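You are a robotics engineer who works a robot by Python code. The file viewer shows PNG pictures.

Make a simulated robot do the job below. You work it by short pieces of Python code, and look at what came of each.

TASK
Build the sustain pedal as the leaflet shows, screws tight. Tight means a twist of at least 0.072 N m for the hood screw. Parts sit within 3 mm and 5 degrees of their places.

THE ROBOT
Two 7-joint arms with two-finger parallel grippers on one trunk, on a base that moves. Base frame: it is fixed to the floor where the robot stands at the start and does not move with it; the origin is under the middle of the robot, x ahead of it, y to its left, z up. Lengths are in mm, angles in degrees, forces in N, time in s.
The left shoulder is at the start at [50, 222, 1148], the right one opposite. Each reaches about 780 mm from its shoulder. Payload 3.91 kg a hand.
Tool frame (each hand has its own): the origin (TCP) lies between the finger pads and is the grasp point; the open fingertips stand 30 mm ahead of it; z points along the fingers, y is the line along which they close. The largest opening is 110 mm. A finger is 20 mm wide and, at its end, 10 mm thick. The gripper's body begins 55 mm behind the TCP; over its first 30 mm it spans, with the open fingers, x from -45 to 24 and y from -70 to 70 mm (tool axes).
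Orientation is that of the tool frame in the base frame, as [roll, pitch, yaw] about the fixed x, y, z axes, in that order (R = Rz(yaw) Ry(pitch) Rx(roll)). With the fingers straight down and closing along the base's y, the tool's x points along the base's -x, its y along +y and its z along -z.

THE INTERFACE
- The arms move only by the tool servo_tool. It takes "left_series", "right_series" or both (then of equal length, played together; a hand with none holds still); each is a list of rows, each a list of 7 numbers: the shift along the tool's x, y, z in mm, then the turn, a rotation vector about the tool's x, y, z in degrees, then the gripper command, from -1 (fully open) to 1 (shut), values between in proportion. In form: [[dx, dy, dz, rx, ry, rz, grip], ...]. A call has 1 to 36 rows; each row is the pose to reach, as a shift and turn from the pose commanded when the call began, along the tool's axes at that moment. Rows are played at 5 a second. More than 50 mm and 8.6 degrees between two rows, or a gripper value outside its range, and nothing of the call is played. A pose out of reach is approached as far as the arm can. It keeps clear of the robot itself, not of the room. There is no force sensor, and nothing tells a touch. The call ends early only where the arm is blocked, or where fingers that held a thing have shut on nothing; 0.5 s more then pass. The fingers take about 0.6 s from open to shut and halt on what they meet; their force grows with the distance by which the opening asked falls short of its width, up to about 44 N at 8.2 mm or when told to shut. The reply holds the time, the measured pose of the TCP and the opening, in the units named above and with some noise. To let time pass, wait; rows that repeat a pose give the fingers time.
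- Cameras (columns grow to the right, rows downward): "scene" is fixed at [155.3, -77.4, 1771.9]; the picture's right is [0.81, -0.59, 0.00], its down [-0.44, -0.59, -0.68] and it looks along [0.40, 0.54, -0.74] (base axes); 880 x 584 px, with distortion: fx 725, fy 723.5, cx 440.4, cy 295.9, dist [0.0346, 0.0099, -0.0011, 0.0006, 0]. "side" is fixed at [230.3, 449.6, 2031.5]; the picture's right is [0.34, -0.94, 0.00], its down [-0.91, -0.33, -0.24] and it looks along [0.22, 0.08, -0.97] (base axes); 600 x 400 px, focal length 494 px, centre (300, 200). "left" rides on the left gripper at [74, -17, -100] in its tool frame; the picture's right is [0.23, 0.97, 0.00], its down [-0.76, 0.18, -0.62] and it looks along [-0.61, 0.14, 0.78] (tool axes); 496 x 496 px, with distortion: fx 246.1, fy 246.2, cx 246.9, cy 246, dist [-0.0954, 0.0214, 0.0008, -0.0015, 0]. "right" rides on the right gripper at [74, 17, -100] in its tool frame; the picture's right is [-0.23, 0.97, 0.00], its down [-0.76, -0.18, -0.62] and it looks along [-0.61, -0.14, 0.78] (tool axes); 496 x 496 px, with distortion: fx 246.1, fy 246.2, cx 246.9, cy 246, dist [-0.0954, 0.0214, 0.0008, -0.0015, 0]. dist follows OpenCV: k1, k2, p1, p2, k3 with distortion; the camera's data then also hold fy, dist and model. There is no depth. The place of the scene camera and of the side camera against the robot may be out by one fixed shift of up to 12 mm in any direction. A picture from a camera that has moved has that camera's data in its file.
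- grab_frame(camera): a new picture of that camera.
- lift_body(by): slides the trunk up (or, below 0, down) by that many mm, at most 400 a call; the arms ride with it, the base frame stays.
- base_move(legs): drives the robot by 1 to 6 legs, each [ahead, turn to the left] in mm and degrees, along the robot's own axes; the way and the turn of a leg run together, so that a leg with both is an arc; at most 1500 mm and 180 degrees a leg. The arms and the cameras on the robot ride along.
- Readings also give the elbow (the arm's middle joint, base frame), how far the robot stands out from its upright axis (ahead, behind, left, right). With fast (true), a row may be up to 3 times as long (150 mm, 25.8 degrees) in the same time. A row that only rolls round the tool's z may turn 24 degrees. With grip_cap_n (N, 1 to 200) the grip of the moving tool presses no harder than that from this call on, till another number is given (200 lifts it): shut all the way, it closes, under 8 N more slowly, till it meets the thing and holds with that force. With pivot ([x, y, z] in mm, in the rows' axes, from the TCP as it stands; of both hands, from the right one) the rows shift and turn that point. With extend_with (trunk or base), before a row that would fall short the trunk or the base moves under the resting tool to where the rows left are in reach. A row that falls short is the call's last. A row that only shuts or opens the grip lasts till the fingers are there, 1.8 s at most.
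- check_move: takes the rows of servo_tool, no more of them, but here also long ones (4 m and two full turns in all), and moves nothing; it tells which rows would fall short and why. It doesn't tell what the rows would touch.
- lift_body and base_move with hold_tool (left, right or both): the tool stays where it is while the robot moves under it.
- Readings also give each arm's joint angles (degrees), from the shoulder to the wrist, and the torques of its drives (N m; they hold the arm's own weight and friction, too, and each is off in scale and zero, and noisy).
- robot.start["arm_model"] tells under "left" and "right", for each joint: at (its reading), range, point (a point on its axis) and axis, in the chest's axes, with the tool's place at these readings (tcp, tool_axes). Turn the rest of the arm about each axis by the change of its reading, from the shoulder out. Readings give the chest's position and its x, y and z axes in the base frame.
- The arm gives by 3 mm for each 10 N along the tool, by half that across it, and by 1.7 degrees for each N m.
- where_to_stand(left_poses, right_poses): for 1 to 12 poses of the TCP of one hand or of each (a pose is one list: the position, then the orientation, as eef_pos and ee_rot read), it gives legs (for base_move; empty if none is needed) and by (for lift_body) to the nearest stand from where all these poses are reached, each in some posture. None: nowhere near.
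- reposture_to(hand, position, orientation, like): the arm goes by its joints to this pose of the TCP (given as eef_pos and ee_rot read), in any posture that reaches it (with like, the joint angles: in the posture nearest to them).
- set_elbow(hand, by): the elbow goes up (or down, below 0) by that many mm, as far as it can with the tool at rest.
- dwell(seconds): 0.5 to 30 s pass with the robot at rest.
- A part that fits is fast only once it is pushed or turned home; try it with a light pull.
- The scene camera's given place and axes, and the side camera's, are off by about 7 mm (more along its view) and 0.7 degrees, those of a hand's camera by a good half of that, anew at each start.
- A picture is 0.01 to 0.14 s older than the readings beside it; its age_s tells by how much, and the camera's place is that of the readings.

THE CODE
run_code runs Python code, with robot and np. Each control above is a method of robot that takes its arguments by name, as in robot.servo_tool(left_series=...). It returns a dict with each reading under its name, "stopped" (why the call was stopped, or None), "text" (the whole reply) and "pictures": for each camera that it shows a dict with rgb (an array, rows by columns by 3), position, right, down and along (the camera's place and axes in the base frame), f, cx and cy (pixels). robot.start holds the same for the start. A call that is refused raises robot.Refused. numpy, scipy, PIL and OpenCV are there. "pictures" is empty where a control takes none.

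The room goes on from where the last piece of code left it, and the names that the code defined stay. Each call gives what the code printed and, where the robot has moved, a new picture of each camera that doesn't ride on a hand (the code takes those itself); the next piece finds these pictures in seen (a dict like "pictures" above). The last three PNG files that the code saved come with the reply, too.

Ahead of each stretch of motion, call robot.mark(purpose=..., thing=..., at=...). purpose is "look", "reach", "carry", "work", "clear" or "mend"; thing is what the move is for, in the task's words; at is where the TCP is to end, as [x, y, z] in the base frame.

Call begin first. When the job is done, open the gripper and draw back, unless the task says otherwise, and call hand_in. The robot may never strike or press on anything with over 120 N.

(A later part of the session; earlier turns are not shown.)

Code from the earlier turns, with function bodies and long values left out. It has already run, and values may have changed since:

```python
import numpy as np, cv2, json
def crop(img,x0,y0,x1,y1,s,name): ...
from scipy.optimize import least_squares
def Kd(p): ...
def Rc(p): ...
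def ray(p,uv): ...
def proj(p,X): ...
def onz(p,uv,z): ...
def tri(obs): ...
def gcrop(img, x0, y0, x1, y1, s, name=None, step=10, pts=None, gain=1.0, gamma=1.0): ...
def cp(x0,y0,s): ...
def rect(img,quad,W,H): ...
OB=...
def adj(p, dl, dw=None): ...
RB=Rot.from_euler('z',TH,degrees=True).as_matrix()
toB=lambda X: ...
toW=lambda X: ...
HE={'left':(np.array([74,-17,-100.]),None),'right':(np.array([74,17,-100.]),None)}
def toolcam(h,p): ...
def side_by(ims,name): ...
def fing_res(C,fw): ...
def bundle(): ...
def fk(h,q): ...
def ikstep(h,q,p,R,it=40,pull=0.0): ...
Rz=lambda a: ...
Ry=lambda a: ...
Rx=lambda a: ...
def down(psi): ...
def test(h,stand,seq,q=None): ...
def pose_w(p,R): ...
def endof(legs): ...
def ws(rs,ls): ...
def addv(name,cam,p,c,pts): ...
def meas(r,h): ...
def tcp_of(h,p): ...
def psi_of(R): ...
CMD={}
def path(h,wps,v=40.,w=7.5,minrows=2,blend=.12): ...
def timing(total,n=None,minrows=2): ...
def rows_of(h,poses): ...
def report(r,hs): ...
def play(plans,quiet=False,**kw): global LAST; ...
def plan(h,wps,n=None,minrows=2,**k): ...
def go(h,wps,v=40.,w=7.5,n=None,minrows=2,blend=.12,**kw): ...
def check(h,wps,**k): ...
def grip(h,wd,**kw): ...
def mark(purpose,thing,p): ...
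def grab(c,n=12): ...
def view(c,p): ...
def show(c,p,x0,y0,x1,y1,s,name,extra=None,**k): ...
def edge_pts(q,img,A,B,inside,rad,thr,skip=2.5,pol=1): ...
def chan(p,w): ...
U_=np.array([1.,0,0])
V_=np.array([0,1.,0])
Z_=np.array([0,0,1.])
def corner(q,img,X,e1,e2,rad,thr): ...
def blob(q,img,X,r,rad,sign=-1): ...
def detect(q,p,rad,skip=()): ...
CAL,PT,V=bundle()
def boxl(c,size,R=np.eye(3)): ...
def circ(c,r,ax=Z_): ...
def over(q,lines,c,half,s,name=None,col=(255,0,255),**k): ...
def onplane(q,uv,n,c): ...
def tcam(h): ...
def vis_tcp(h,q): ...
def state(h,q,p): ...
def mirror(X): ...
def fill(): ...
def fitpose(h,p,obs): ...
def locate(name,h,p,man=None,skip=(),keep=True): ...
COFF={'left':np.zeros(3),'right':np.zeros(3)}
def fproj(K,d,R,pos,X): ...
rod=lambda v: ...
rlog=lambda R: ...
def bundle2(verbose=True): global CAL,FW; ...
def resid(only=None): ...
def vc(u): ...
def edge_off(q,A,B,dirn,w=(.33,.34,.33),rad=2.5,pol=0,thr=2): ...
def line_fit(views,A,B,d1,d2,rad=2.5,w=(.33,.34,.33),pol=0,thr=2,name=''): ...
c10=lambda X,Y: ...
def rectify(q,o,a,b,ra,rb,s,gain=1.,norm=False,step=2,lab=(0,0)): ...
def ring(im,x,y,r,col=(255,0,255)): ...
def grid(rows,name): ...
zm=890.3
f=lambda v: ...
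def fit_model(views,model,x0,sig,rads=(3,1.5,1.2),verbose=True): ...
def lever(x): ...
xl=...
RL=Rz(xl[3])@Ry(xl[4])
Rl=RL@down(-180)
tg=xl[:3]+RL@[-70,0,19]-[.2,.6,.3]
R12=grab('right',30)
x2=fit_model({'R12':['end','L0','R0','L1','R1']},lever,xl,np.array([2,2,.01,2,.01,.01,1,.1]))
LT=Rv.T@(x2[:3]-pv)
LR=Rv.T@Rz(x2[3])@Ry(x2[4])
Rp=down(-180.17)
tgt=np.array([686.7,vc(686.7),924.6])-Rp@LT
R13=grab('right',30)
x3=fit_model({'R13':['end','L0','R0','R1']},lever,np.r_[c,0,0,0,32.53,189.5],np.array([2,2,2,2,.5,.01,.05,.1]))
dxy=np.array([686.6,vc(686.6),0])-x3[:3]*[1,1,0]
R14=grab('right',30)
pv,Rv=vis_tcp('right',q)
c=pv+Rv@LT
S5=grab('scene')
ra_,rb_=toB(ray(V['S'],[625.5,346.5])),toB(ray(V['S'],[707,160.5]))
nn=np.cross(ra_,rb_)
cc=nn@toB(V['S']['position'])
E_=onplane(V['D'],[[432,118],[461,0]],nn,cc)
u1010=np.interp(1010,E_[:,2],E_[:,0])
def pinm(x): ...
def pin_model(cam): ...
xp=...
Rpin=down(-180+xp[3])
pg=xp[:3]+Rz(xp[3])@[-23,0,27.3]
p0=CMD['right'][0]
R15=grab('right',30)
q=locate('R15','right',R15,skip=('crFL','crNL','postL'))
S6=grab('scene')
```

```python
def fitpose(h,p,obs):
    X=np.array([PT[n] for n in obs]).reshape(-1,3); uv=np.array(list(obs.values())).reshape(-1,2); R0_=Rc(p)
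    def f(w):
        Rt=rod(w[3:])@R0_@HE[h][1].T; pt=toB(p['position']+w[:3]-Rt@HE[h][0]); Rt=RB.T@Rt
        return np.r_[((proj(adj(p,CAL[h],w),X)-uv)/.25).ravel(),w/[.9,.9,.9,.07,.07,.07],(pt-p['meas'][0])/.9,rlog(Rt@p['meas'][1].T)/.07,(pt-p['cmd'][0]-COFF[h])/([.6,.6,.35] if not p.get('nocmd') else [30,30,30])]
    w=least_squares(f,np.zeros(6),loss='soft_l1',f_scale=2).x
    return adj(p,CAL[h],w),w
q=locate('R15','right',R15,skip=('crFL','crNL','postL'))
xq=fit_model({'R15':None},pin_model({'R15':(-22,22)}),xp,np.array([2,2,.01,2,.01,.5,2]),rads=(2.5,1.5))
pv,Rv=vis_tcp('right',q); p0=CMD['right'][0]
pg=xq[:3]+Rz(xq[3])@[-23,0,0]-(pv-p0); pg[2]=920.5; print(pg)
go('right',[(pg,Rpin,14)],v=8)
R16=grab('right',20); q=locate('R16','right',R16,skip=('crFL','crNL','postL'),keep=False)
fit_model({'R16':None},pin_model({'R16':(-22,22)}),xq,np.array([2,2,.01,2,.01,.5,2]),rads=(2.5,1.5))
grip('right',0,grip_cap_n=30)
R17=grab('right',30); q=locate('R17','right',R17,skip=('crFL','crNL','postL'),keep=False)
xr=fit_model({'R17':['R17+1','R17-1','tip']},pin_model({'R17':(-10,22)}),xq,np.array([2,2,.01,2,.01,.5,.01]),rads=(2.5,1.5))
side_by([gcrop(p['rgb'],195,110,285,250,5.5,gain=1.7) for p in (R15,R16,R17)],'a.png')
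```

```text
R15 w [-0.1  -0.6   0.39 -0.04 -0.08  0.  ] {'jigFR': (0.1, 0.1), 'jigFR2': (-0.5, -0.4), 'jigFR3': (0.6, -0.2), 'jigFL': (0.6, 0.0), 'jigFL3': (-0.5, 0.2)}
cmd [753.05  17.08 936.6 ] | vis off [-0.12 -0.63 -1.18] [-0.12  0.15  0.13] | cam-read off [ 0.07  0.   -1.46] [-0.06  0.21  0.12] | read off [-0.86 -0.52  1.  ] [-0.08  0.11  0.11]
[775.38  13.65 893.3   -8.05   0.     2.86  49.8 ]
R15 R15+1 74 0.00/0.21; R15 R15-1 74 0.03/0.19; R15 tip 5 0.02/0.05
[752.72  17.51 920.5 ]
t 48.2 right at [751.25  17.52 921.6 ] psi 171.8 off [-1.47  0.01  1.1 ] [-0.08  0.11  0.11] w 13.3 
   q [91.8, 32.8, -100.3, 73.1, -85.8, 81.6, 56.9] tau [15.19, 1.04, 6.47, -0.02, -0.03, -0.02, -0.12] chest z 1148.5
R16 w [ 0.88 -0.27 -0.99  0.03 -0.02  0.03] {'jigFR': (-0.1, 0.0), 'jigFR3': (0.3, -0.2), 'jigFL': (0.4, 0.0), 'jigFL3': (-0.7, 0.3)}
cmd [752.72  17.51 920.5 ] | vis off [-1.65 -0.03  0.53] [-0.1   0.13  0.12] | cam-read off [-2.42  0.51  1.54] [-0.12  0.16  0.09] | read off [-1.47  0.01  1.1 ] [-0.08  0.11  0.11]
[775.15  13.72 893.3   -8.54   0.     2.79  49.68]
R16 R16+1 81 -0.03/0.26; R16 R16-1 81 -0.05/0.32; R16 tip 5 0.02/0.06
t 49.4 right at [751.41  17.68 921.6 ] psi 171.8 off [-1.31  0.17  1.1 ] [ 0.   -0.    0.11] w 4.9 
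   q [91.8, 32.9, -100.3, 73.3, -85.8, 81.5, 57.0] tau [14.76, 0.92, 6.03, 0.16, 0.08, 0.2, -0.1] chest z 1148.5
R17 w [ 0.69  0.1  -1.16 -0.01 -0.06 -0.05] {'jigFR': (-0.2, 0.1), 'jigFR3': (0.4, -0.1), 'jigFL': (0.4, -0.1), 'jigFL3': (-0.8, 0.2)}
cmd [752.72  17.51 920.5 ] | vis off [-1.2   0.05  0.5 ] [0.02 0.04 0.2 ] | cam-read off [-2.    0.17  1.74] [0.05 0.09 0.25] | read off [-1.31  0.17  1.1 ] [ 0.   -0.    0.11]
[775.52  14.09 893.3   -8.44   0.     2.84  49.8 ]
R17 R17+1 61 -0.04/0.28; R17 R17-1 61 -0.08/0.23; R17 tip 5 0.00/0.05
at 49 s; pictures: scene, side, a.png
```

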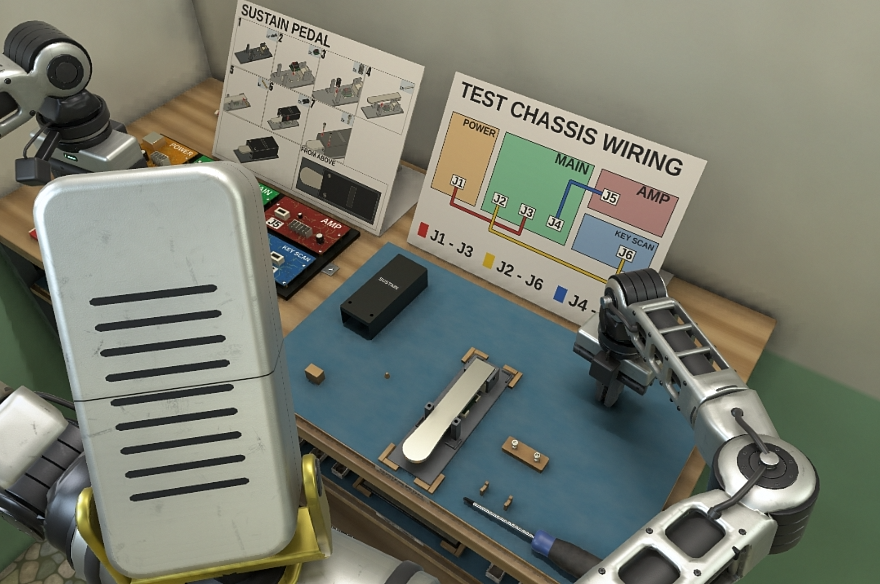

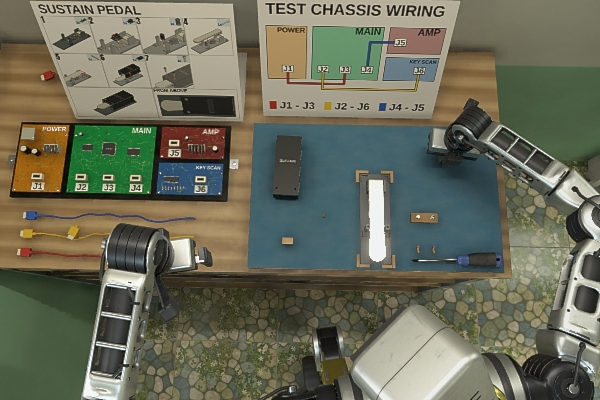

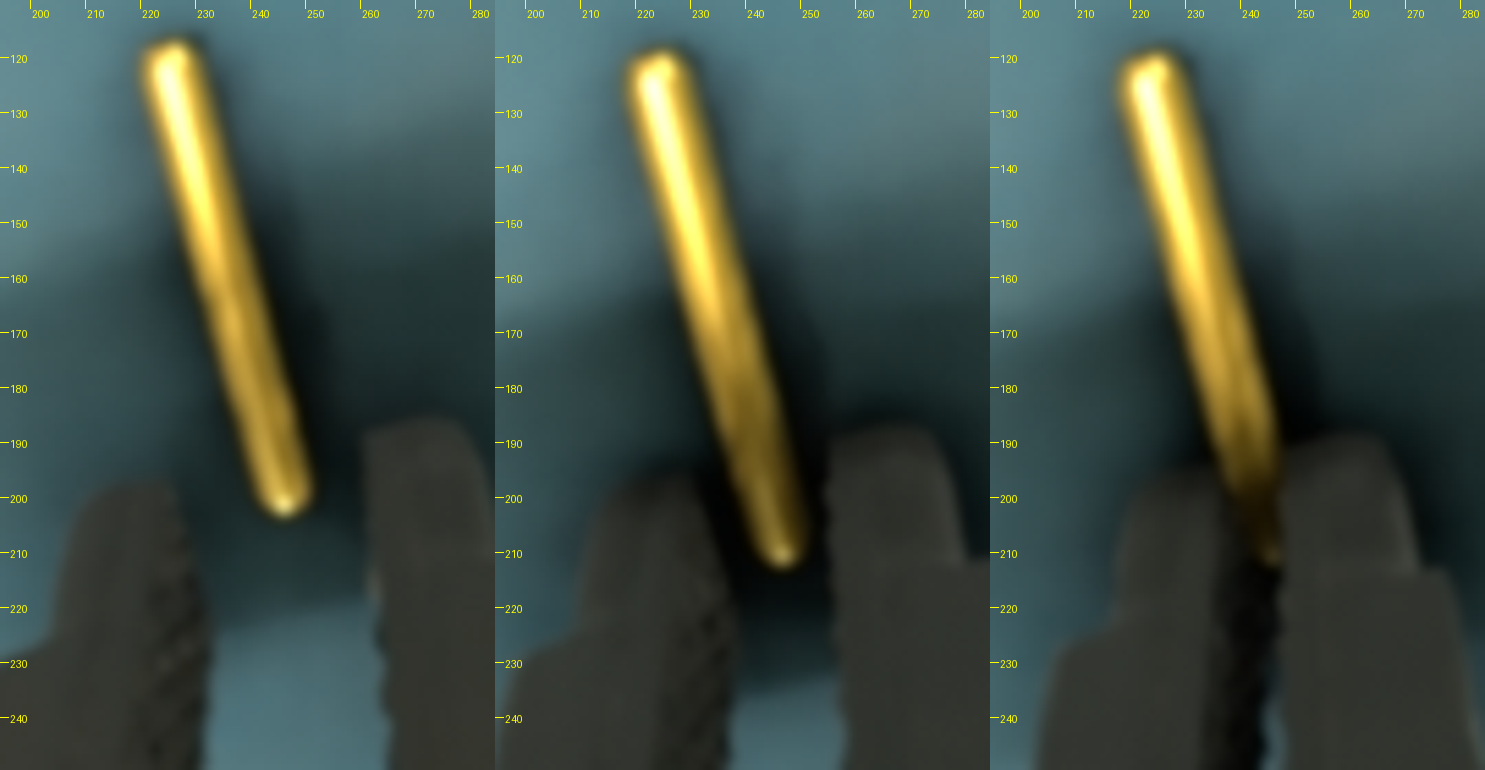

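```python
RB_=(1,0,-1)
for v,(a,b) in {'R2':(0,60),'R7':(20,160),'R8':(40,160),'R1':(20,120),'S':(-100,200),'R15':(10,130),'R16':(10,110),'R17':(10,110)}.items():
    r=edge_off(V[v],(839.3,a,890.3),(839.3,b,890.3),U_,RB_,4,-1); print(v,'far edge at v=60: %.2f'%(839.3+r[0]+np.radians(r[1])*(60-(a+b)/2)),r,toB(V[v]['position']))
for v,(a,b) in {'R11':(640,780),'R12':(660,770),'R1':(560,800),'R0':(500,620),'S':(700,830),'D1':(520,800),'R15':(720,830),'R16':(740,820),'R17':(740,820)}.items():
    f=lambda u:-114.5-(u-660)*.003
    r=edge_off(V[v],(a,f(a),890.3),(b,f(b),890.3),-V_,RB_,4,-1); print(v,'right edge',r,toB(V[v]['position']))
```

```text
R2 far edge at v=60: 839.47 [-0.86  1.95  0.16  0.44] [ 647.71  160.83 1057.68]
R7 far edge at v=60: 839.11 [-0.11  0.16  0.06  1.  ] [ 774.03  174.86 1051.63]
R8 far edge at v=60: 839.14 [0.01 0.25 0.05 1.  ] [ 774.95  173.79 1026.09]
R1 far edge at v=60: 838.54 [-0.79 -0.19  0.38  1.  ] [ 444.77  223.16 1235.71]
S far edge at v=60: 838.74 [-0.6   0.25  0.15  1.  ] [ 124.96 -125.8  1766.42]
R15 far edge at v=60: 837.96 [-1.31  0.19  0.02  0.98] [ 819.68  -10.68 1031.13]
R16 far edge at v=60: 837.70 [-1.6   0.23  0.01  0.28] [ 817.78   -9.68 1016.75]
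R17 far edge at v=60: 837.94 [-1.36  0.15  0.01  0.63] [ 818.11   -9.72 1016.77]
R11 right edge [0.75 0.17 0.03 0.95] [ 755.02  -44.58 1050.41]
R12 right edge [1.76 0.18 0.04 0.98] [ 755.39  -46.61 1022.6 ]
R1 right edge [0.72 0.25 0.16 0.87] [ 444.77  223.16 1235.71]
R0 right edge [1.02 0.43 0.11 0.98] [ 272.45  -38.97 1235.58]
S right edge [1.63 0.22 0.09 1.  ] [ 124.96 -125.8  1766.42]
D1 right edge [1.08 0.3  0.2  1.  ] [ 363.96  351.57 2037.94]
R15 right edge [0.56 0.23 0.03 0.75] [ 819.68  -10.68 1031.13]
R16 right edge [0.36 0.24 0.02 0.26] [ 817.78   -9.68 1016.75]
R17 right edge [0.36 0.2  0.02 0.24] [ 818.11   -9.72 1016.77]
at 49 s; pictures: none, as the robot has not moved
```

```python
def refit(v,p,lines,skip=(),h='right',sg=3):
    q=V[v]; obs=detect(q,p,2,skip); X=np.array([PT[n] for n in obs]).reshape(-1,3); uv=np.array(list(obs.values())).reshape(-1,2)
    E=[(A,B,edge_pts(q,chan(p,w),A,B,ins,4,2,1,pol)[0],s_) for A,B,ins,w,pol,s_ in lines]
    def f(w):
        qq=adj(q,np.zeros(6),w); o=toB(qq['position']); r=[((proj(qq,X)-uv)/.3).ravel(),w/[sg,sg,sg,.05,.05,.05]]
        for A,B,pts,s_ in E:
            if len(pts)<3: continue
            nn=np.cross(np.array(A)-o,np.array(B)-o); nn/=np.linalg.norm(nn); r.append([np.median(toB(ray(qq,pts))@nn)*np.linalg.norm((np.array(A)+B)/2-o)/s_])
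        return np.concatenate(r)
    sol=least_squares(f,np.zeros(6)); V[v]=adj(q,np.zeros(6),sol.x); print(v,sol.x,sol.fun[-len(E):],'sd',np.sqrt(np.diag(np.linalg.inv(sol.jac.T@sol.jac)))[:3]); return state(h,V[v],p)
ML=[((838.95,10,890.3),(839.3,110,890.3),-U_,RB_,-1,.15),((740,-115.9,890.3),(820,-116.2,890.3),V_,RB_,-1,.25)]
for v,p in (('R15',R15),('R16',R16),('R17',R17)):
    pv,Rv=refit(v,p,ML,skip=('crFL','crNL','postL'))
    xr=fit_model({v:[v+'+1',v+'-1','tip']},pin_model({v:(-10,22)}),xq,np.array([2,2,.01,2,.01,.5,.01]),rads=(2.5,1.5))
    ax=Rz(xr[3])[:,0]; PTIP=Rv.T@(xr[:3]+ax*xr[6]/2-pv); PAX=Rv.T@ax; print('tip in tool',PTIP,PAX*57.3)
```

```text
R15 [ 1.06 -0.37  0.49  0.01 -0.    0.08] [-1.96  0.92] sd [0.22 0.27 0.19]
cmd [753.05  17.08 936.6 ] | vis off [ 0.74 -1.4  -0.68] [-0.11  0.14  0.2 ] | cam-read off [ 0.07  0.   -1.46] [-0.06  0.21  0.12] | read off [-0.86 -0.52  1.  ] [-0.08  0.11  0.11]
[776.17  12.99 893.3   -7.97   0.     2.82  49.8 ]
R15 R15+1 56 -0.01/0.18; R15 R15-1 56 -0.01/0.14; R15 tip 5 0.03/0.05
tip in tool [47.53 -0.66 42.51] [57.3  -0.14 -0.13]
R16 [ 1.29 -0.65  0.64  0.03  0.    0.07] [-2.27  1.61] sd [0.23 0.28 0.19]
cmd [752.72  17.51 920.5 ] | vis off [-0.66 -1.09  1.18] [-0.07  0.12  0.19] | cam-read off [-2.42  0.51  1.54] [-0.12  0.16  0.09] | read off [-1.47  0.01  1.1 ] [-0.08  0.11  0.11]
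[775.99  12.76 893.3   -8.21   0.     2.81  49.8 ]
R16 R16+1 61 -0.10/0.30; R16 R16-1 61 -0.10/0.26; R16 tip 5 0.02/0.06
tip in tool [49.16  0.23 28.28] [57.3   0.08 -0.11]
R17 [ 1.13 -0.51  0.59  0.02 -0.    0.07] [-1.64  1.2 ] sd [0.21 0.28 0.19]
cmd [752.72  17.51 920.5 ] | vis off [-0.32 -0.85  1.09] [0.03 0.03 0.27] | cam-read off [-2.    0.17  1.74] [0.05 0.09 0.25] | read off [-1.31  0.17  1.1 ] [ 0.   -0.    0.11]
[776.33  13.32 893.3   -8.38   0.     2.85  49.8 ]
R17 R17+1 61 -0.05/0.28; R17 R17-1 61 -0.08/0.23; R17 tip 5 0.00/0.05
tip in tool [49.07  0.11 28.26] [57.3   0.33 -0.03]
at 49 s; pictures: none, as the robot has not moved
```

```python
cam={'R7':(-22,-9),'R8':(-22,-14),'R11':(-22,22),'R12':(-22,12),'R15':(-22,22),'R16':(-22,22),'S':(-20,20),'D1':(-20,20),'R1':(-10,20)}
x=fit_model({v:[v+'+1',v+'-1'] for v in cam},pin_model(cam),np.array([776,13,894,-8.2,0,2.8,49.8]),np.array([.01,2,2,2,.01,.5,.01]),rads=(2,1.5))
side_by([rectify(V[v],(0,0,894.3),U_,V_,(745,775),(0,30),12,step=5,gain=1.5) for v in ('R7','R8','R11','R16')],'a.png')
# small block: 20 high?  foot edges
line_fit(['R1','L0','L1','S'],(536.1,378,891),(536.1,396,891),U_,Z_,w=RB_,name='block foot')
print(edge_off(V['R5'],(551.4,378,891),(551.4,396,891),Z_,RB_),edge_off(V['R13'],(551.4,378,891),(551.4,396,891),Z_,RB_),edge_off(V['R13'],(538,374.55,891),(549,374.55,891),Z_,RB_))
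for v in ('R11','R12','R15','R16'): print(v,'jig foot',edge_off(V[v],(692,136.5,891),(718,136.5,891),Z_,RB_,2,-1))
```

```text
[776.    12.83 894.88  -8.49  -0.     2.7   49.8 ]
R7 R7+1 13 0.59/0.02; R7 R7-1 13 0.04/0.06; R11 R11+1 98 0.47/0.16; R11 R11-1 97 -0.67/0.20; R12 R12+1 90 -0.34/0.10; R12 R12-1 88 -0.58/0.19; R15 R15+1 75 0.21/0.13; R15 R15-1 75 0.33/0.36; R16 R16+1 81 -0.34/0.27; R16 R16-1 81 0.51/0.34; S S+1 21 -0.34/0.07; S S-1 21 0.29/0.08; D1 D1+1 14 0.34/0.04; D1 D1-1 14 0.32/0.05; R1 R1+1 9 0.75/0.04; R1 R1-1 9 0.02/0.08
block foot [536.73 387.   889.53] {'L0': -0.07, 'L1': 0.05, 'S': 0.02}
[ 1.03 -1.08  0.12  1.  ] [ 1.37 -0.79  0.03  1.  ] [ 1.05 -1.09  0.09  1.  ]
R11 jig foot [ 0.59 -0.19  0.05  1.  ]
R12 jig foot [ 0.4  -0.56  0.05  0.64]
R15 jig foot [0.92 0.41 0.07 0.56]
R16 jig foot [0.21 0.22 0.11 0.92]
at 49 s; pictures: a.png
```

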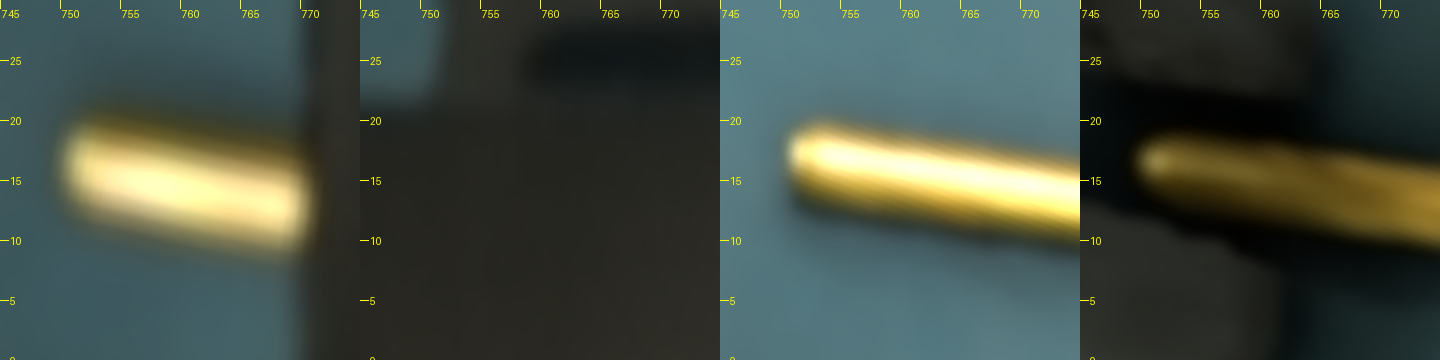

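```python
zm=891.4; zp=896.1
PTIP=np.array([49.3,.25,27.15]); Ri=down(-90.17); hole=np.array([675.25,160.3,916.8])
pre=hole-Ri@PTIP+[0,-4,-.2]; p0=CMD['right'][0]
mark('carry','pin',pre)
go('right',[(p0+[0,0,22],down(-184),0,12),(pre+[4,-24,4],down(-96),0),(pre,Ri,0,10)],v=30)
R18=grab('right',40); SK=('crFL','crNL','crNR','crFR'); q=locate('R18','right',R18,skip=SK)
def pin_now(v,z=27.15,rng=(-8,21)):
    pv,Rv=vis_tcp('right',V[v]); a=Rv[:,0]; c=pv+Rv@[24.4,.12,z]
    x=fit_model({v:[v+'+1',v+'-1']+(['tip'] if rng[1]>20 else [])},pin_model({v:rng}),np.r_[c,np.degrees(np.arctan2(a[1],a[0])),-np.degrees(a[2]),2.8,49.8],np.array([2,2,.01,2,.01,.5,.01]),rads=(2.5,1.5))
    o,R=pinm(x); tip=o+R[:,0]*24.9; print('tip',tip,'in tool',Rv.T@(tip-pv)); return tip
pin_now('R17'); tip=pin_now('R18')
S7=grab('scene',20)
gcrop(R18['rgb'],60,0,400,260,3.5,'a.png',gain=1.3,step=20)
gcrop(S7['rgb'],455,340,545,420,8,'b.png',gain=1.3)
```

```text
t 53.7 right at [673.92 105.6  943.6 ] psi -90.3 off [-0.93 -1.4  -0.15] [-0.2  -0.1  -0.13] w 4.9 
   q [93.6, 27.3, -97.6, 89.0, -86.8, 84.3, -19.4] tau [15.19, 1.46, 7.33, 0.48, 0.07, 0.01, -0.07] chest z 1147.7
R18 w [-1.09 -0.07  0.43 -0.02  0.02  0.02] {'jigNR2': (0.2, 0.0), 'jigFR': (0.0, 0.1), 'jigFR2': (0.0, 0.0), 'jigFR3': (-0.1, 0.1), 'postR': (-0.2, -0.1)}
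cmd [674.85 107.   943.75] | vis off [-1.05 -0.5   0.21] [-0.21 -0.13 -0.19] | cam-read off [ 0.02 -0.76 -0.24] [-0.2  -0.16 -0.21] | read off [-0.93 -1.4  -0.15] [-0.2  -0.1  -0.13]
[776.49  13.13 894.42  -8.36   0.03   2.82  49.8 ]
R17 R17+1 56 -0.05/0.26; R17 R17-1 56 -0.08/0.21; R17 tip 5 0.00/0.05
tip [801.12   9.51 894.41] in tool [49.26  0.26 27.15]
[674.07 130.78 916.72  88.96   0.21   2.91  49.8 ]
R18 R18+1 56 0.03/0.15; R18 R18-1 56 0.07/0.14; R18 tip 5 -0.03/0.10
tip [674.52 155.67 916.63] in tool [49.28  0.36 27.15]
at 54 s; pictures: scene, side, a.png, b.png
```

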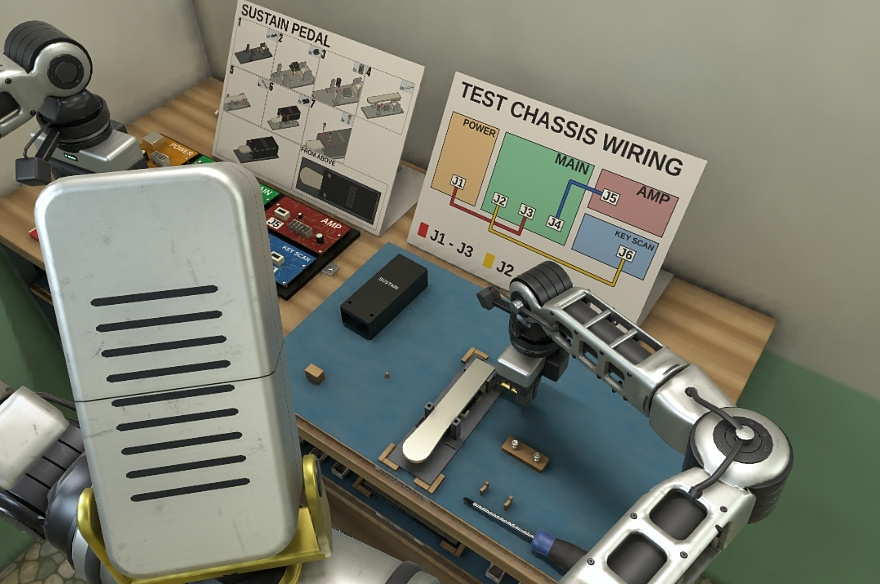

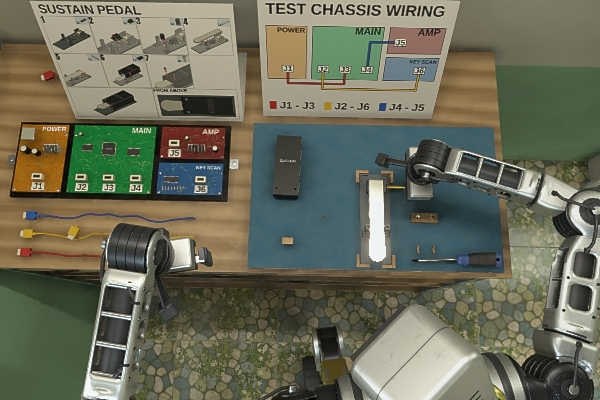

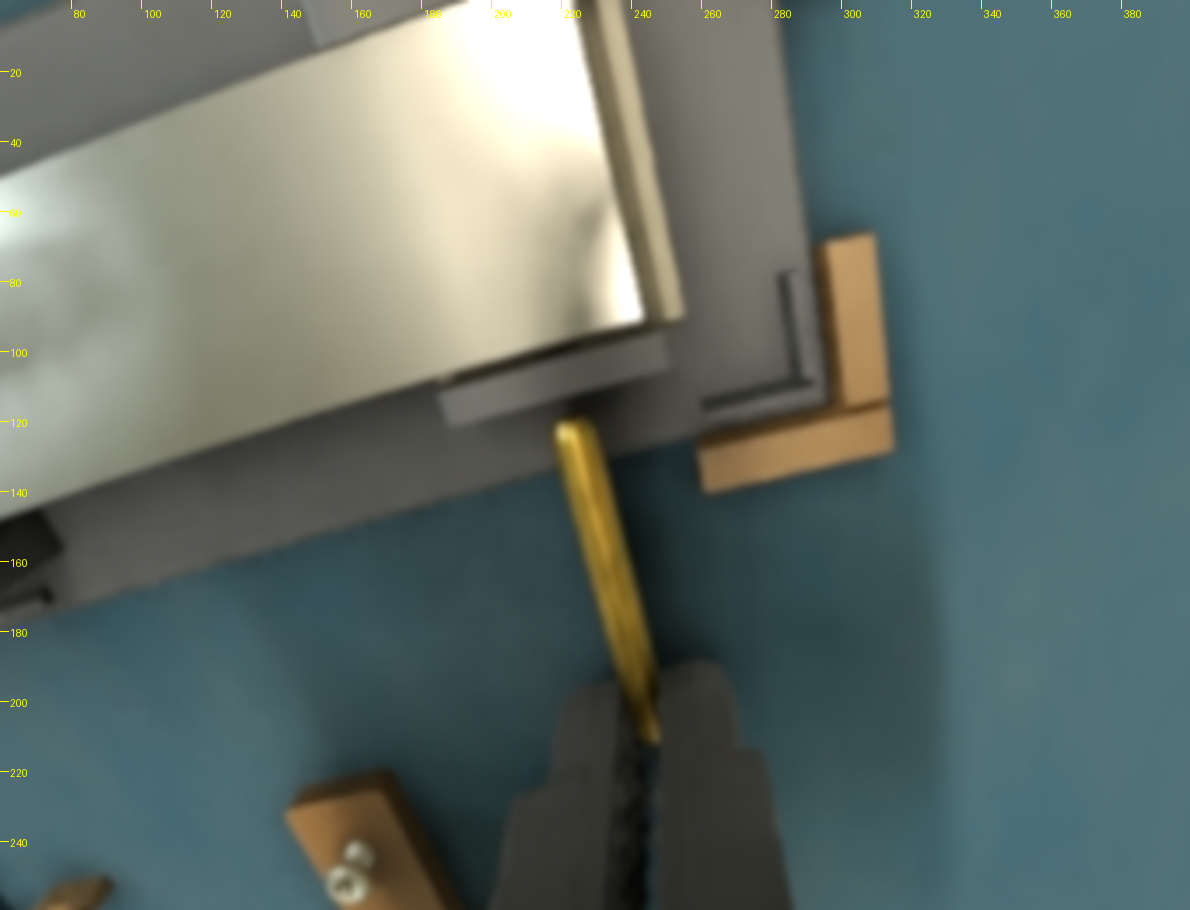

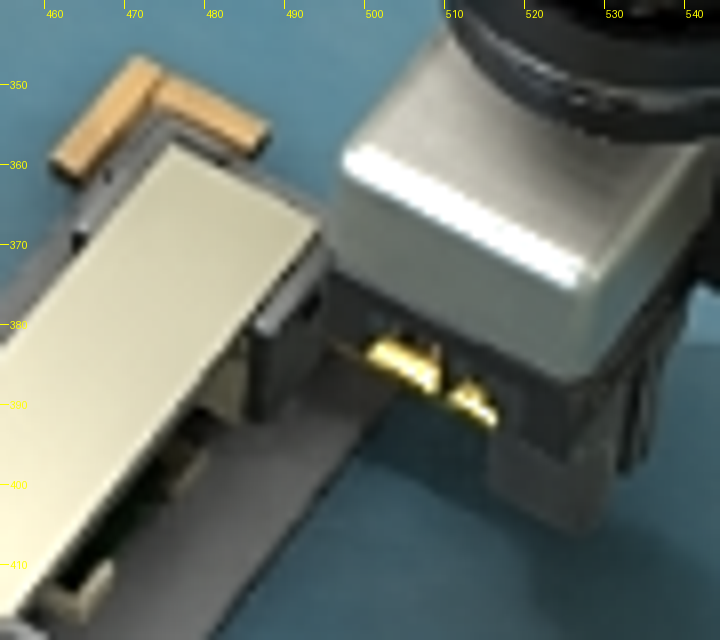

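```python
fit_model({'R18':['end','R0','L1','R1']},lever,np.r_[686.8,181.6,925,0,0,0,32.2,189.5],np.array([2,2,.01,2,.01,.01,.5,.1]))
print('cheek',edge_off(V['R18'],(660.5,160.8,925),(660.5,163.8,925),U_),edge_off(V['R18'],(690,160.8,925),(690,163.8,925),U_,thr=.7),edge_off(V['R18'],(662,160.3,925),(672,160.3,925),V_))
Ri=down(-89.8); p0=CMD['right'][0]
mark('work','pin',p0+[0,42,0])
go('right',[(p0+[.9,3.8,.15],Ri,0)],v=4)
R19=grab('right',30); q=locate('R19','right',R19,skip=SK); tip=pin_now('R19',rng=(-8,19))
gcrop(R19['rgb'],170,80,290,220,5,'a.png',gain=1.5)
```

```text
[687.33 181.86 925.    -0.32  -0.     0.    32.1  189.5 ]
R18 end 84 0.01/0.08; R18 R0 65 0.03/0.06; R18 L1 69 -0.01/0.05; R18 R1 59 -0.03/0.05
cheek [ 0.36 -0.87  0.    1.  ] None [-0.28 -0.77  0.01  1.  ]
t 54.3 right at [675.72 111.44 943.1 ] psi -89.8 off [-0.04  0.63 -0.8 ] [-0.2 -0.2 -0. ] w 4.9 
   q [93.6, 26.3, -97.5, 88.0, -86.7, 84.4, -19.9] tau [14.8, 0.72, 7.49, 0.16, 0.14, 0.09, -0.12] chest z 1147.7
R19 w [-0.16 -0.69  0.77  0.04 -0.1  -0.1 ] {'jigNR2': (0.1, -0.1), 'jigFR': (0.1, 0.1), 'jigFR2': (0.0, 0.1), 'jigFR3': (-0.1, 0.1), 'postR': (-0.2, -0.2)}
cmd [675.75 110.8  943.9 ] | vis off [-0.76  0.46  0.05] [-0.25 -0.13 -0.  ] | cam-read off [-0.43  1.03 -0.69] [-0.25 -0.03  0.1 ] | read off [-0.04  0.63 -0.8 ] [-0.2 -0.2 -0. ]
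[675.04 135.55 916.7   89.54   0.25   2.95  49.8 ]
R19 R19+1 51 0.03/0.16; R19 R19-1 51 0.01/0.09
tip [675.24 160.45 916.59] in tool [49.3   0.35 27.15]
at 54 s; pictures: scene, side, a.png
```

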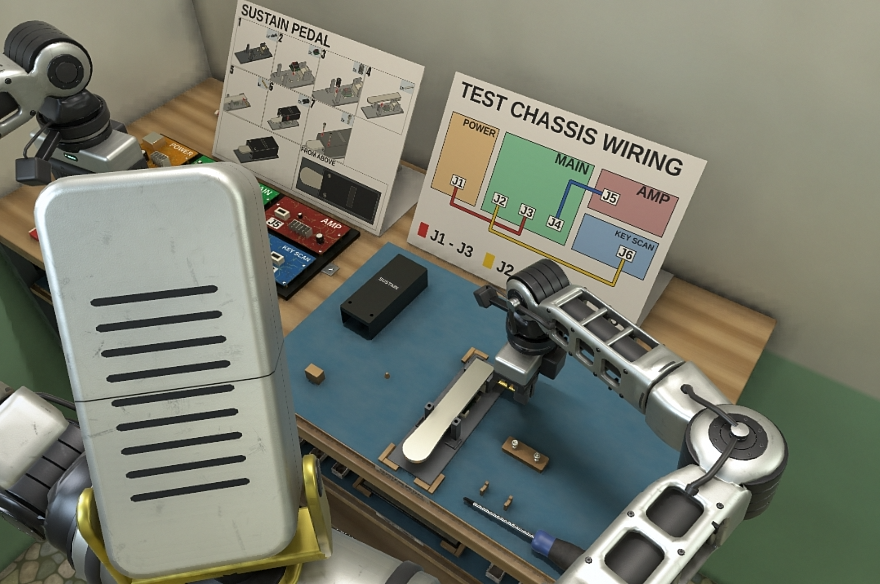

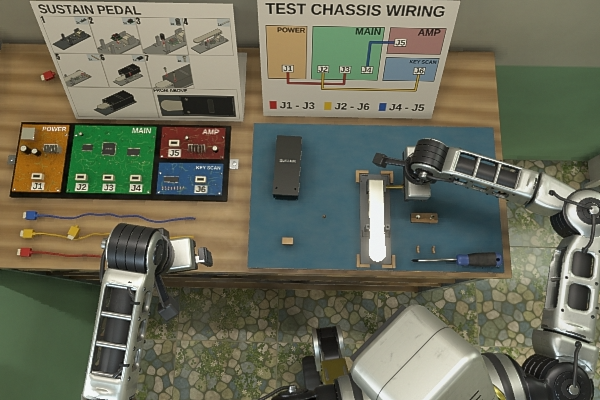

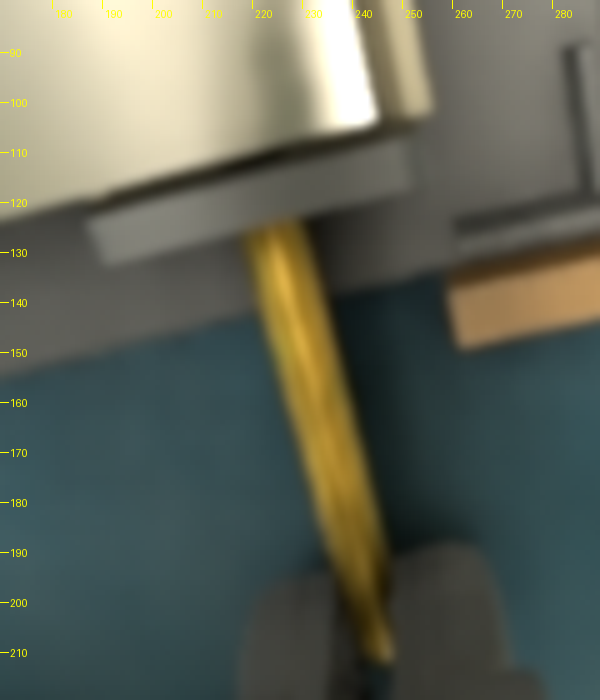

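```python
p0=CMD['right'][0]
go('right',[(p0+[.05,9,.15],Ri,0)],v=3)
R20=grab('right',30); R20['nocmd']=True; q=locate('R20','right',R20,skip=SK); tip=pin_now('R20',rng=(-8,10))
fit_model({'R20':['end','R0','L1','R1']},lever,np.r_[687.3,181.8,925,0,0,0,32.2,189.5],np.array([2,2,.01,2,.01,.01,.5,.1]))
side_by([gcrop(p['rgb'],170,80,290,230,5,gain=1.7) for p in (R19,R20)],'a.png')
```

```text
t 55.8 right at [674.73 120.24 942.9 ] psi -89.8 off [-1.07  0.44 -1.15] [-0.2 -0.2 -0. ] w 4.9 
   q [93.4, 24.8, -97.4, 86.8, -86.7, 84.4, -19.6] tau [15.1, 0.51, 7.42, -0.16, 0.17, 0.1, -0.12] chest z 1147.7
R20 w [-0.5   0.01  0.46 -0.02 -0.06 -0.01] {'jigNR2': (0.1, 0.0), 'jigFR': (-0.0, 0.0), 'jigFR2': (0.1, 0.1), 'jigFR3': (0.0, 0.1), 'postR': (-0.1, -0.2)}
cmd [675.8  119.8  944.05] | vis off [-0.54 -0.15 -0.5 ] [-0.19 -0.17 -0.06] | cam-read off [-0.14 -0.26 -0.99] [-0.15 -0.12 -0.04] | read off [-1.07  0.44 -1.15] [-0.2 -0.2 -0. ]
[675.23 143.96 916.32  89.72   0.19   3.03  49.8 ]
R20 R20+1 32 -0.00/0.07; R20 R20-1 32 0.03/0.14
tip [675.35 168.86 916.24] in tool [49.3   0.13 27.15]
[687.27 181.95 925.    -0.28  -0.     0.    32.12 189.5 ]
R20 end 77 0.03/0.13; R20 R0 61 0.05/0.09; R20 L1 65 -0.01/0.05; R20 R1 55 -0.05/0.03
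at 56 s; pictures: scene, side, a.png
```

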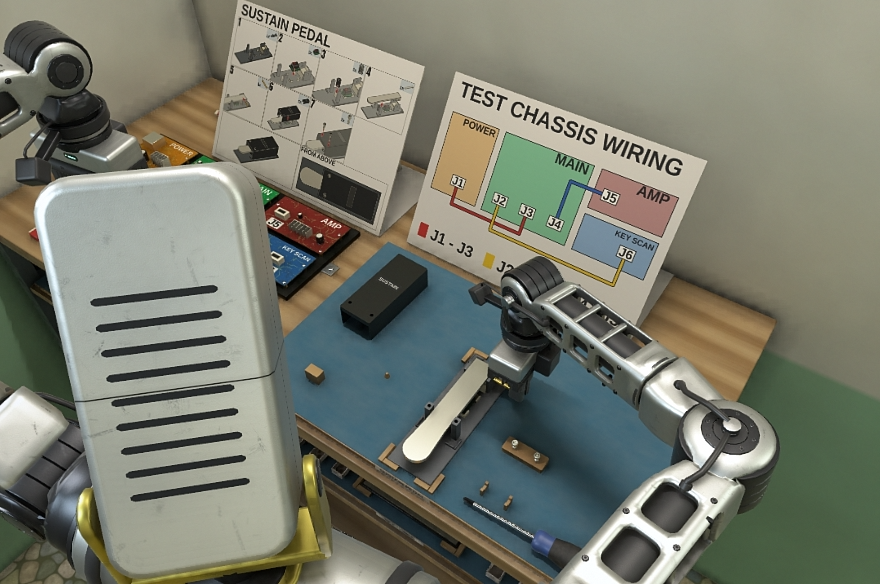

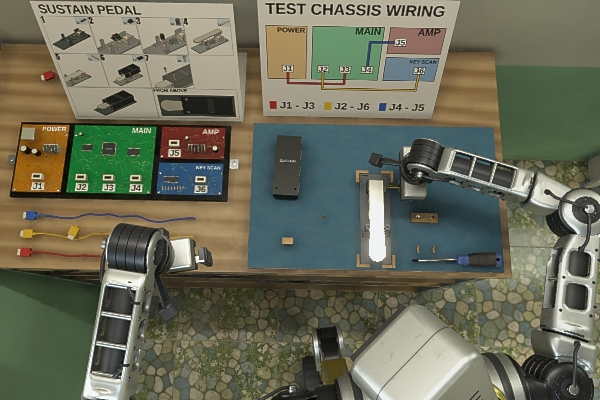

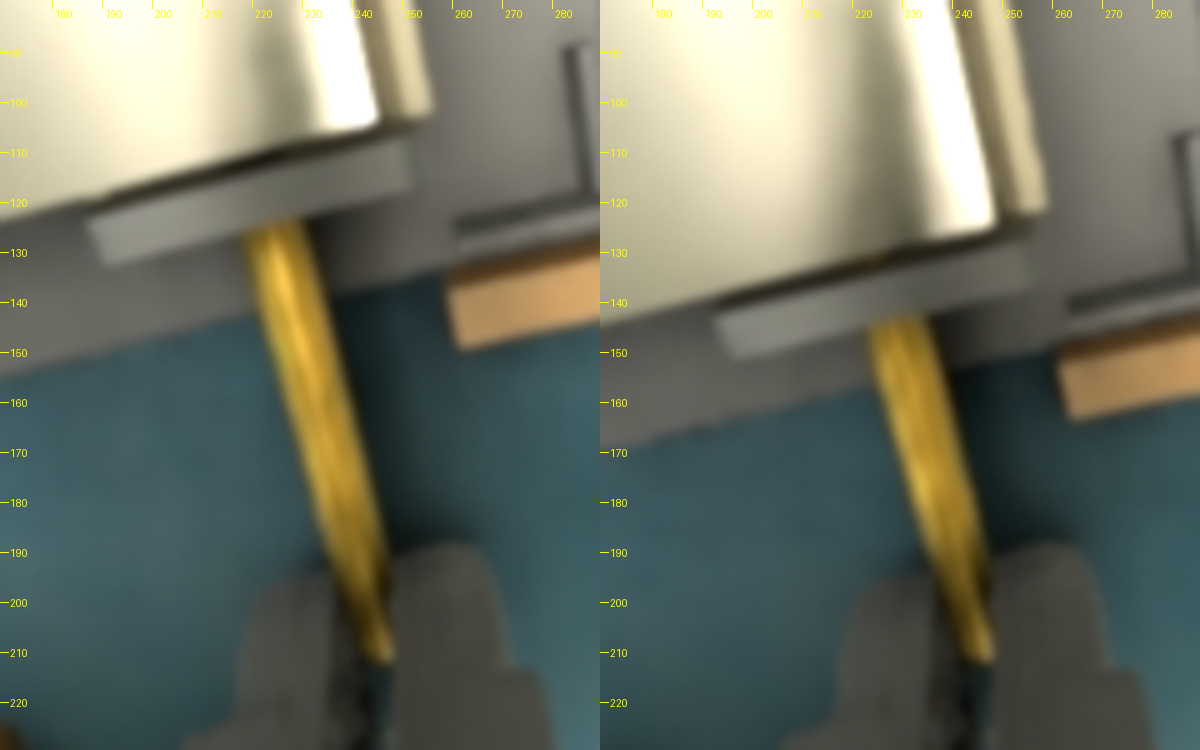

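```python
p0=CMD['right'][0]
go('right',[(p0+[.1,29.6,.2],Ri,0)],v=6)
R21=grab('right',30); R21['nocmd']=True; q=locate('R21','right',R21,skip=SK)
fit_model({'R21':['end','R0','L0','L1','R1']},lever,np.r_[687.3,181.8,925,0,0,0,32.2,189.5],np.array([2,2,.01,2,.01,.01,.5,.1]))
gcrop(R21['rgb'],150,60,330,240,5,'a.png',gain=1.7)
```

```text
t 57.3 right at [674.92 148.73 944.4 ] psi -89.8 off [-0.99 -0.67  0.15] [-0.2 -0.2 -0. ] w 4.9 
   q [93.0, 19.4, -96.9, 82.3, -86.5, 84.7, -18.7] tau [14.28, 0.21, 6.86, 0.27, 0.21, -0.08, -0.1] chest z 1147.8
R21 w [ 0.03 -0.19  0.54  0.   -0.09  0.06] {'jigNR': (0.3, 0.1), 'jigNR2': (0.0, 0.0), 'jigFR': (0.2, 0.0), 'jigFR2': (-0.2, 0.1), 'jigFR3': (0.2, 0.1), 'jigFL': (-0.1, -0.1), 'jigFL2': (-0.1, -0.1), 'jigFL3': (0.1, 0.2), 'postL': (0.0, -0.2), 'postR': (-0.1, -0.0)}
cmd [675.9  149.4  944.25] | vis off [-0.32 -0.28 -0.19] [-0.22 -0.19 -0.03] | cam-read off [-0.5  -0.03 -0.74] [-0.19 -0.11 -0.1 ] | read off [-0.99 -0.67  0.15] [-0.2 -0.2 -0. ]
[688.16 182.08 925.    -0.47   0.     0.    32.13 189.5 ]
R21 end 22 0.10/0.46; R21 R0 47 -0.11/0.11; R21 L0 41 -0.23/0.13; R21 L1 48 0.21/0.29; R21 R1 42 0.10/0.12
at 57 s; pictures: scene, side, a.png
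```

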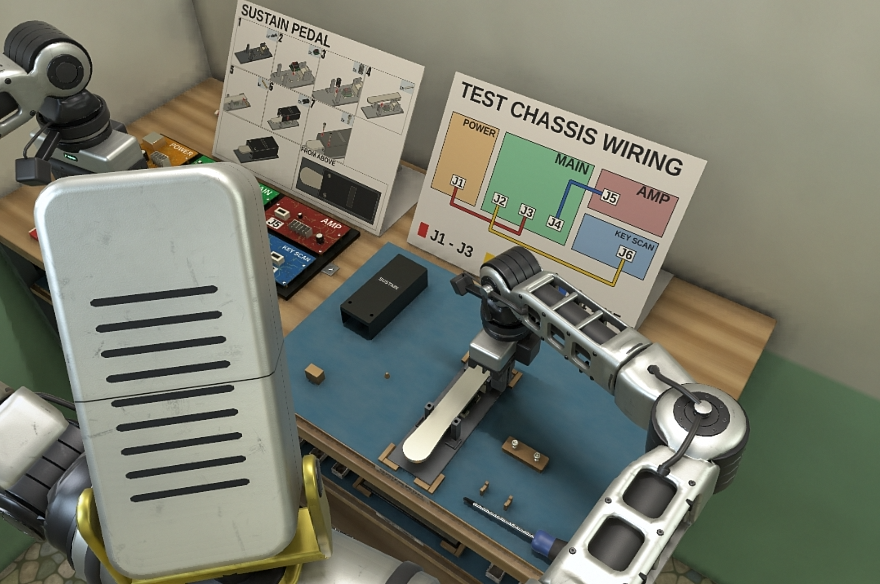

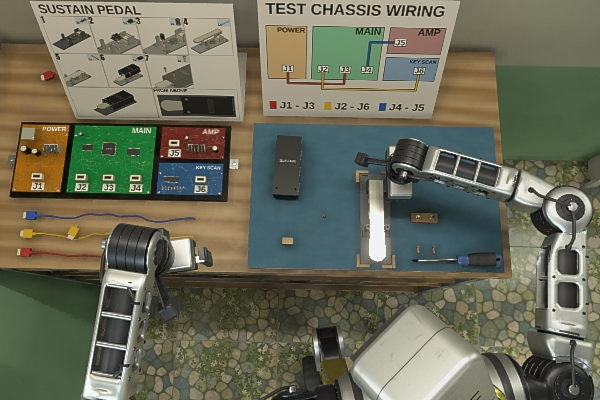

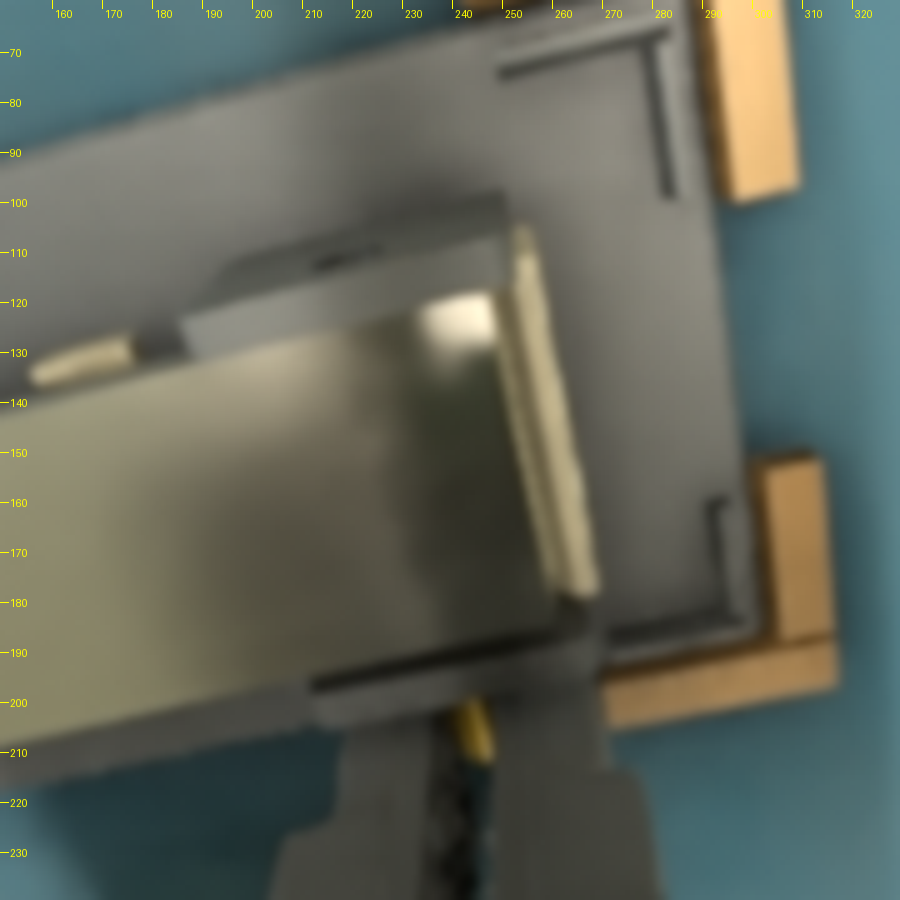

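```python
p0=CMD['right'][0]
mark('work','pin',p0+[0,-3.6,-4])
grip('right',13,quiet=True)
go('right',[(p0+[0,-13.5,-4],Ri,13)],v=8,quiet=True)
grip('right',0,quiet=False)
Ra=grab('right',20); q=locate('Ra','right',Ra,skip=SK)
go('right',[(p0+[0,-3.6,-4],Ri,0)],v=2.5)
R22=grab('right',30); R22['nocmd']=True; q=locate('R22','right',R22,skip=SK)
side_by([rectify(V[v],(0,0,916.8),U_,V_,(655,695),(140,215),11,step=5,gain=1.8) for v in ('R21','Ra','R22')],'a.png')
```

```text
t 60.1 right at [675.12 137.34 939.2 ] psi -89.8 off [-0.78  1.44 -1.05] [-0.1 -0.2 -0. ] w 0.0 
   q [92.7, 21.8, -97.2, 84.5, -87.0, 84.1, -18.8] tau [15.46, 0.72, 7.15, 0.58, 0.17, 0.09, -0.03] chest z 1147.7
Ra w [-0.86  0.11  0.32  0.06 -0.09  0.01] {'jigNR': (0.5, -0.1), 'jigNR2': (-0.0, -0.0), 'jigFR': (0.0, -0.1), 'jigFR2': (0.1, -0.0), 'jigFR3': (-0.1, 0.1), 'jigFL3': (-0.1, 0.1), 'postR': (-0.4, -0.2)}
cmd [675.9  135.9  940.25] | vis off [-1.03  0.54 -1.08] [-0.16 -0.19 -0.04] | cam-read off [-0.44  0.1  -1.33] [-0.19 -0.08 -0.06] | read off [-0.78  1.44 -1.05] [-0.1 -0.2 -0. ]
t 61.5 right at [675.1  145.28 939.1 ] psi -89.9 off [-0.8  -0.52 -1.15] [-0.2 -0.1 -0.1] w 0.0 
   q [92.6, 20.1, -97.1, 83.1, -87.0, 84.3, -18.5] tau [15.33, 0.75, 7.5, 0.16, 0.13, 0.06, -0.1] chest z 1147.7
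R22 w [-1.1   0.3  -0.44  0.03 -0.03  0.03] {'jigNR': (0.5, 0.0), 'jigNR2': (-0.0, -0.0), 'jigFR': (0.2, -0.0), 'jigFR2': (0.1, -0.0), 'jigFR3': (-0.0, 0.3), 'jigFL': (-0.1, -0.1), 'jigFL2': (-0.2, -0.1), 'jigFL3': (0.0, 0.2), 'postR': (-0.1, -0.1)}
cmd [675.9  145.8  940.25] | vis off [-0.95  0.03 -0.87] [-0.2  -0.15 -0.05] | cam-read off [-0.11 -0.63 -0.4 ] [-0.22 -0.11 -0.08] | read off [-0.8  -0.52 -1.15] [-0.2 -0.1 -0.1]
at 62 s; pictures: scene, side, a.png
```

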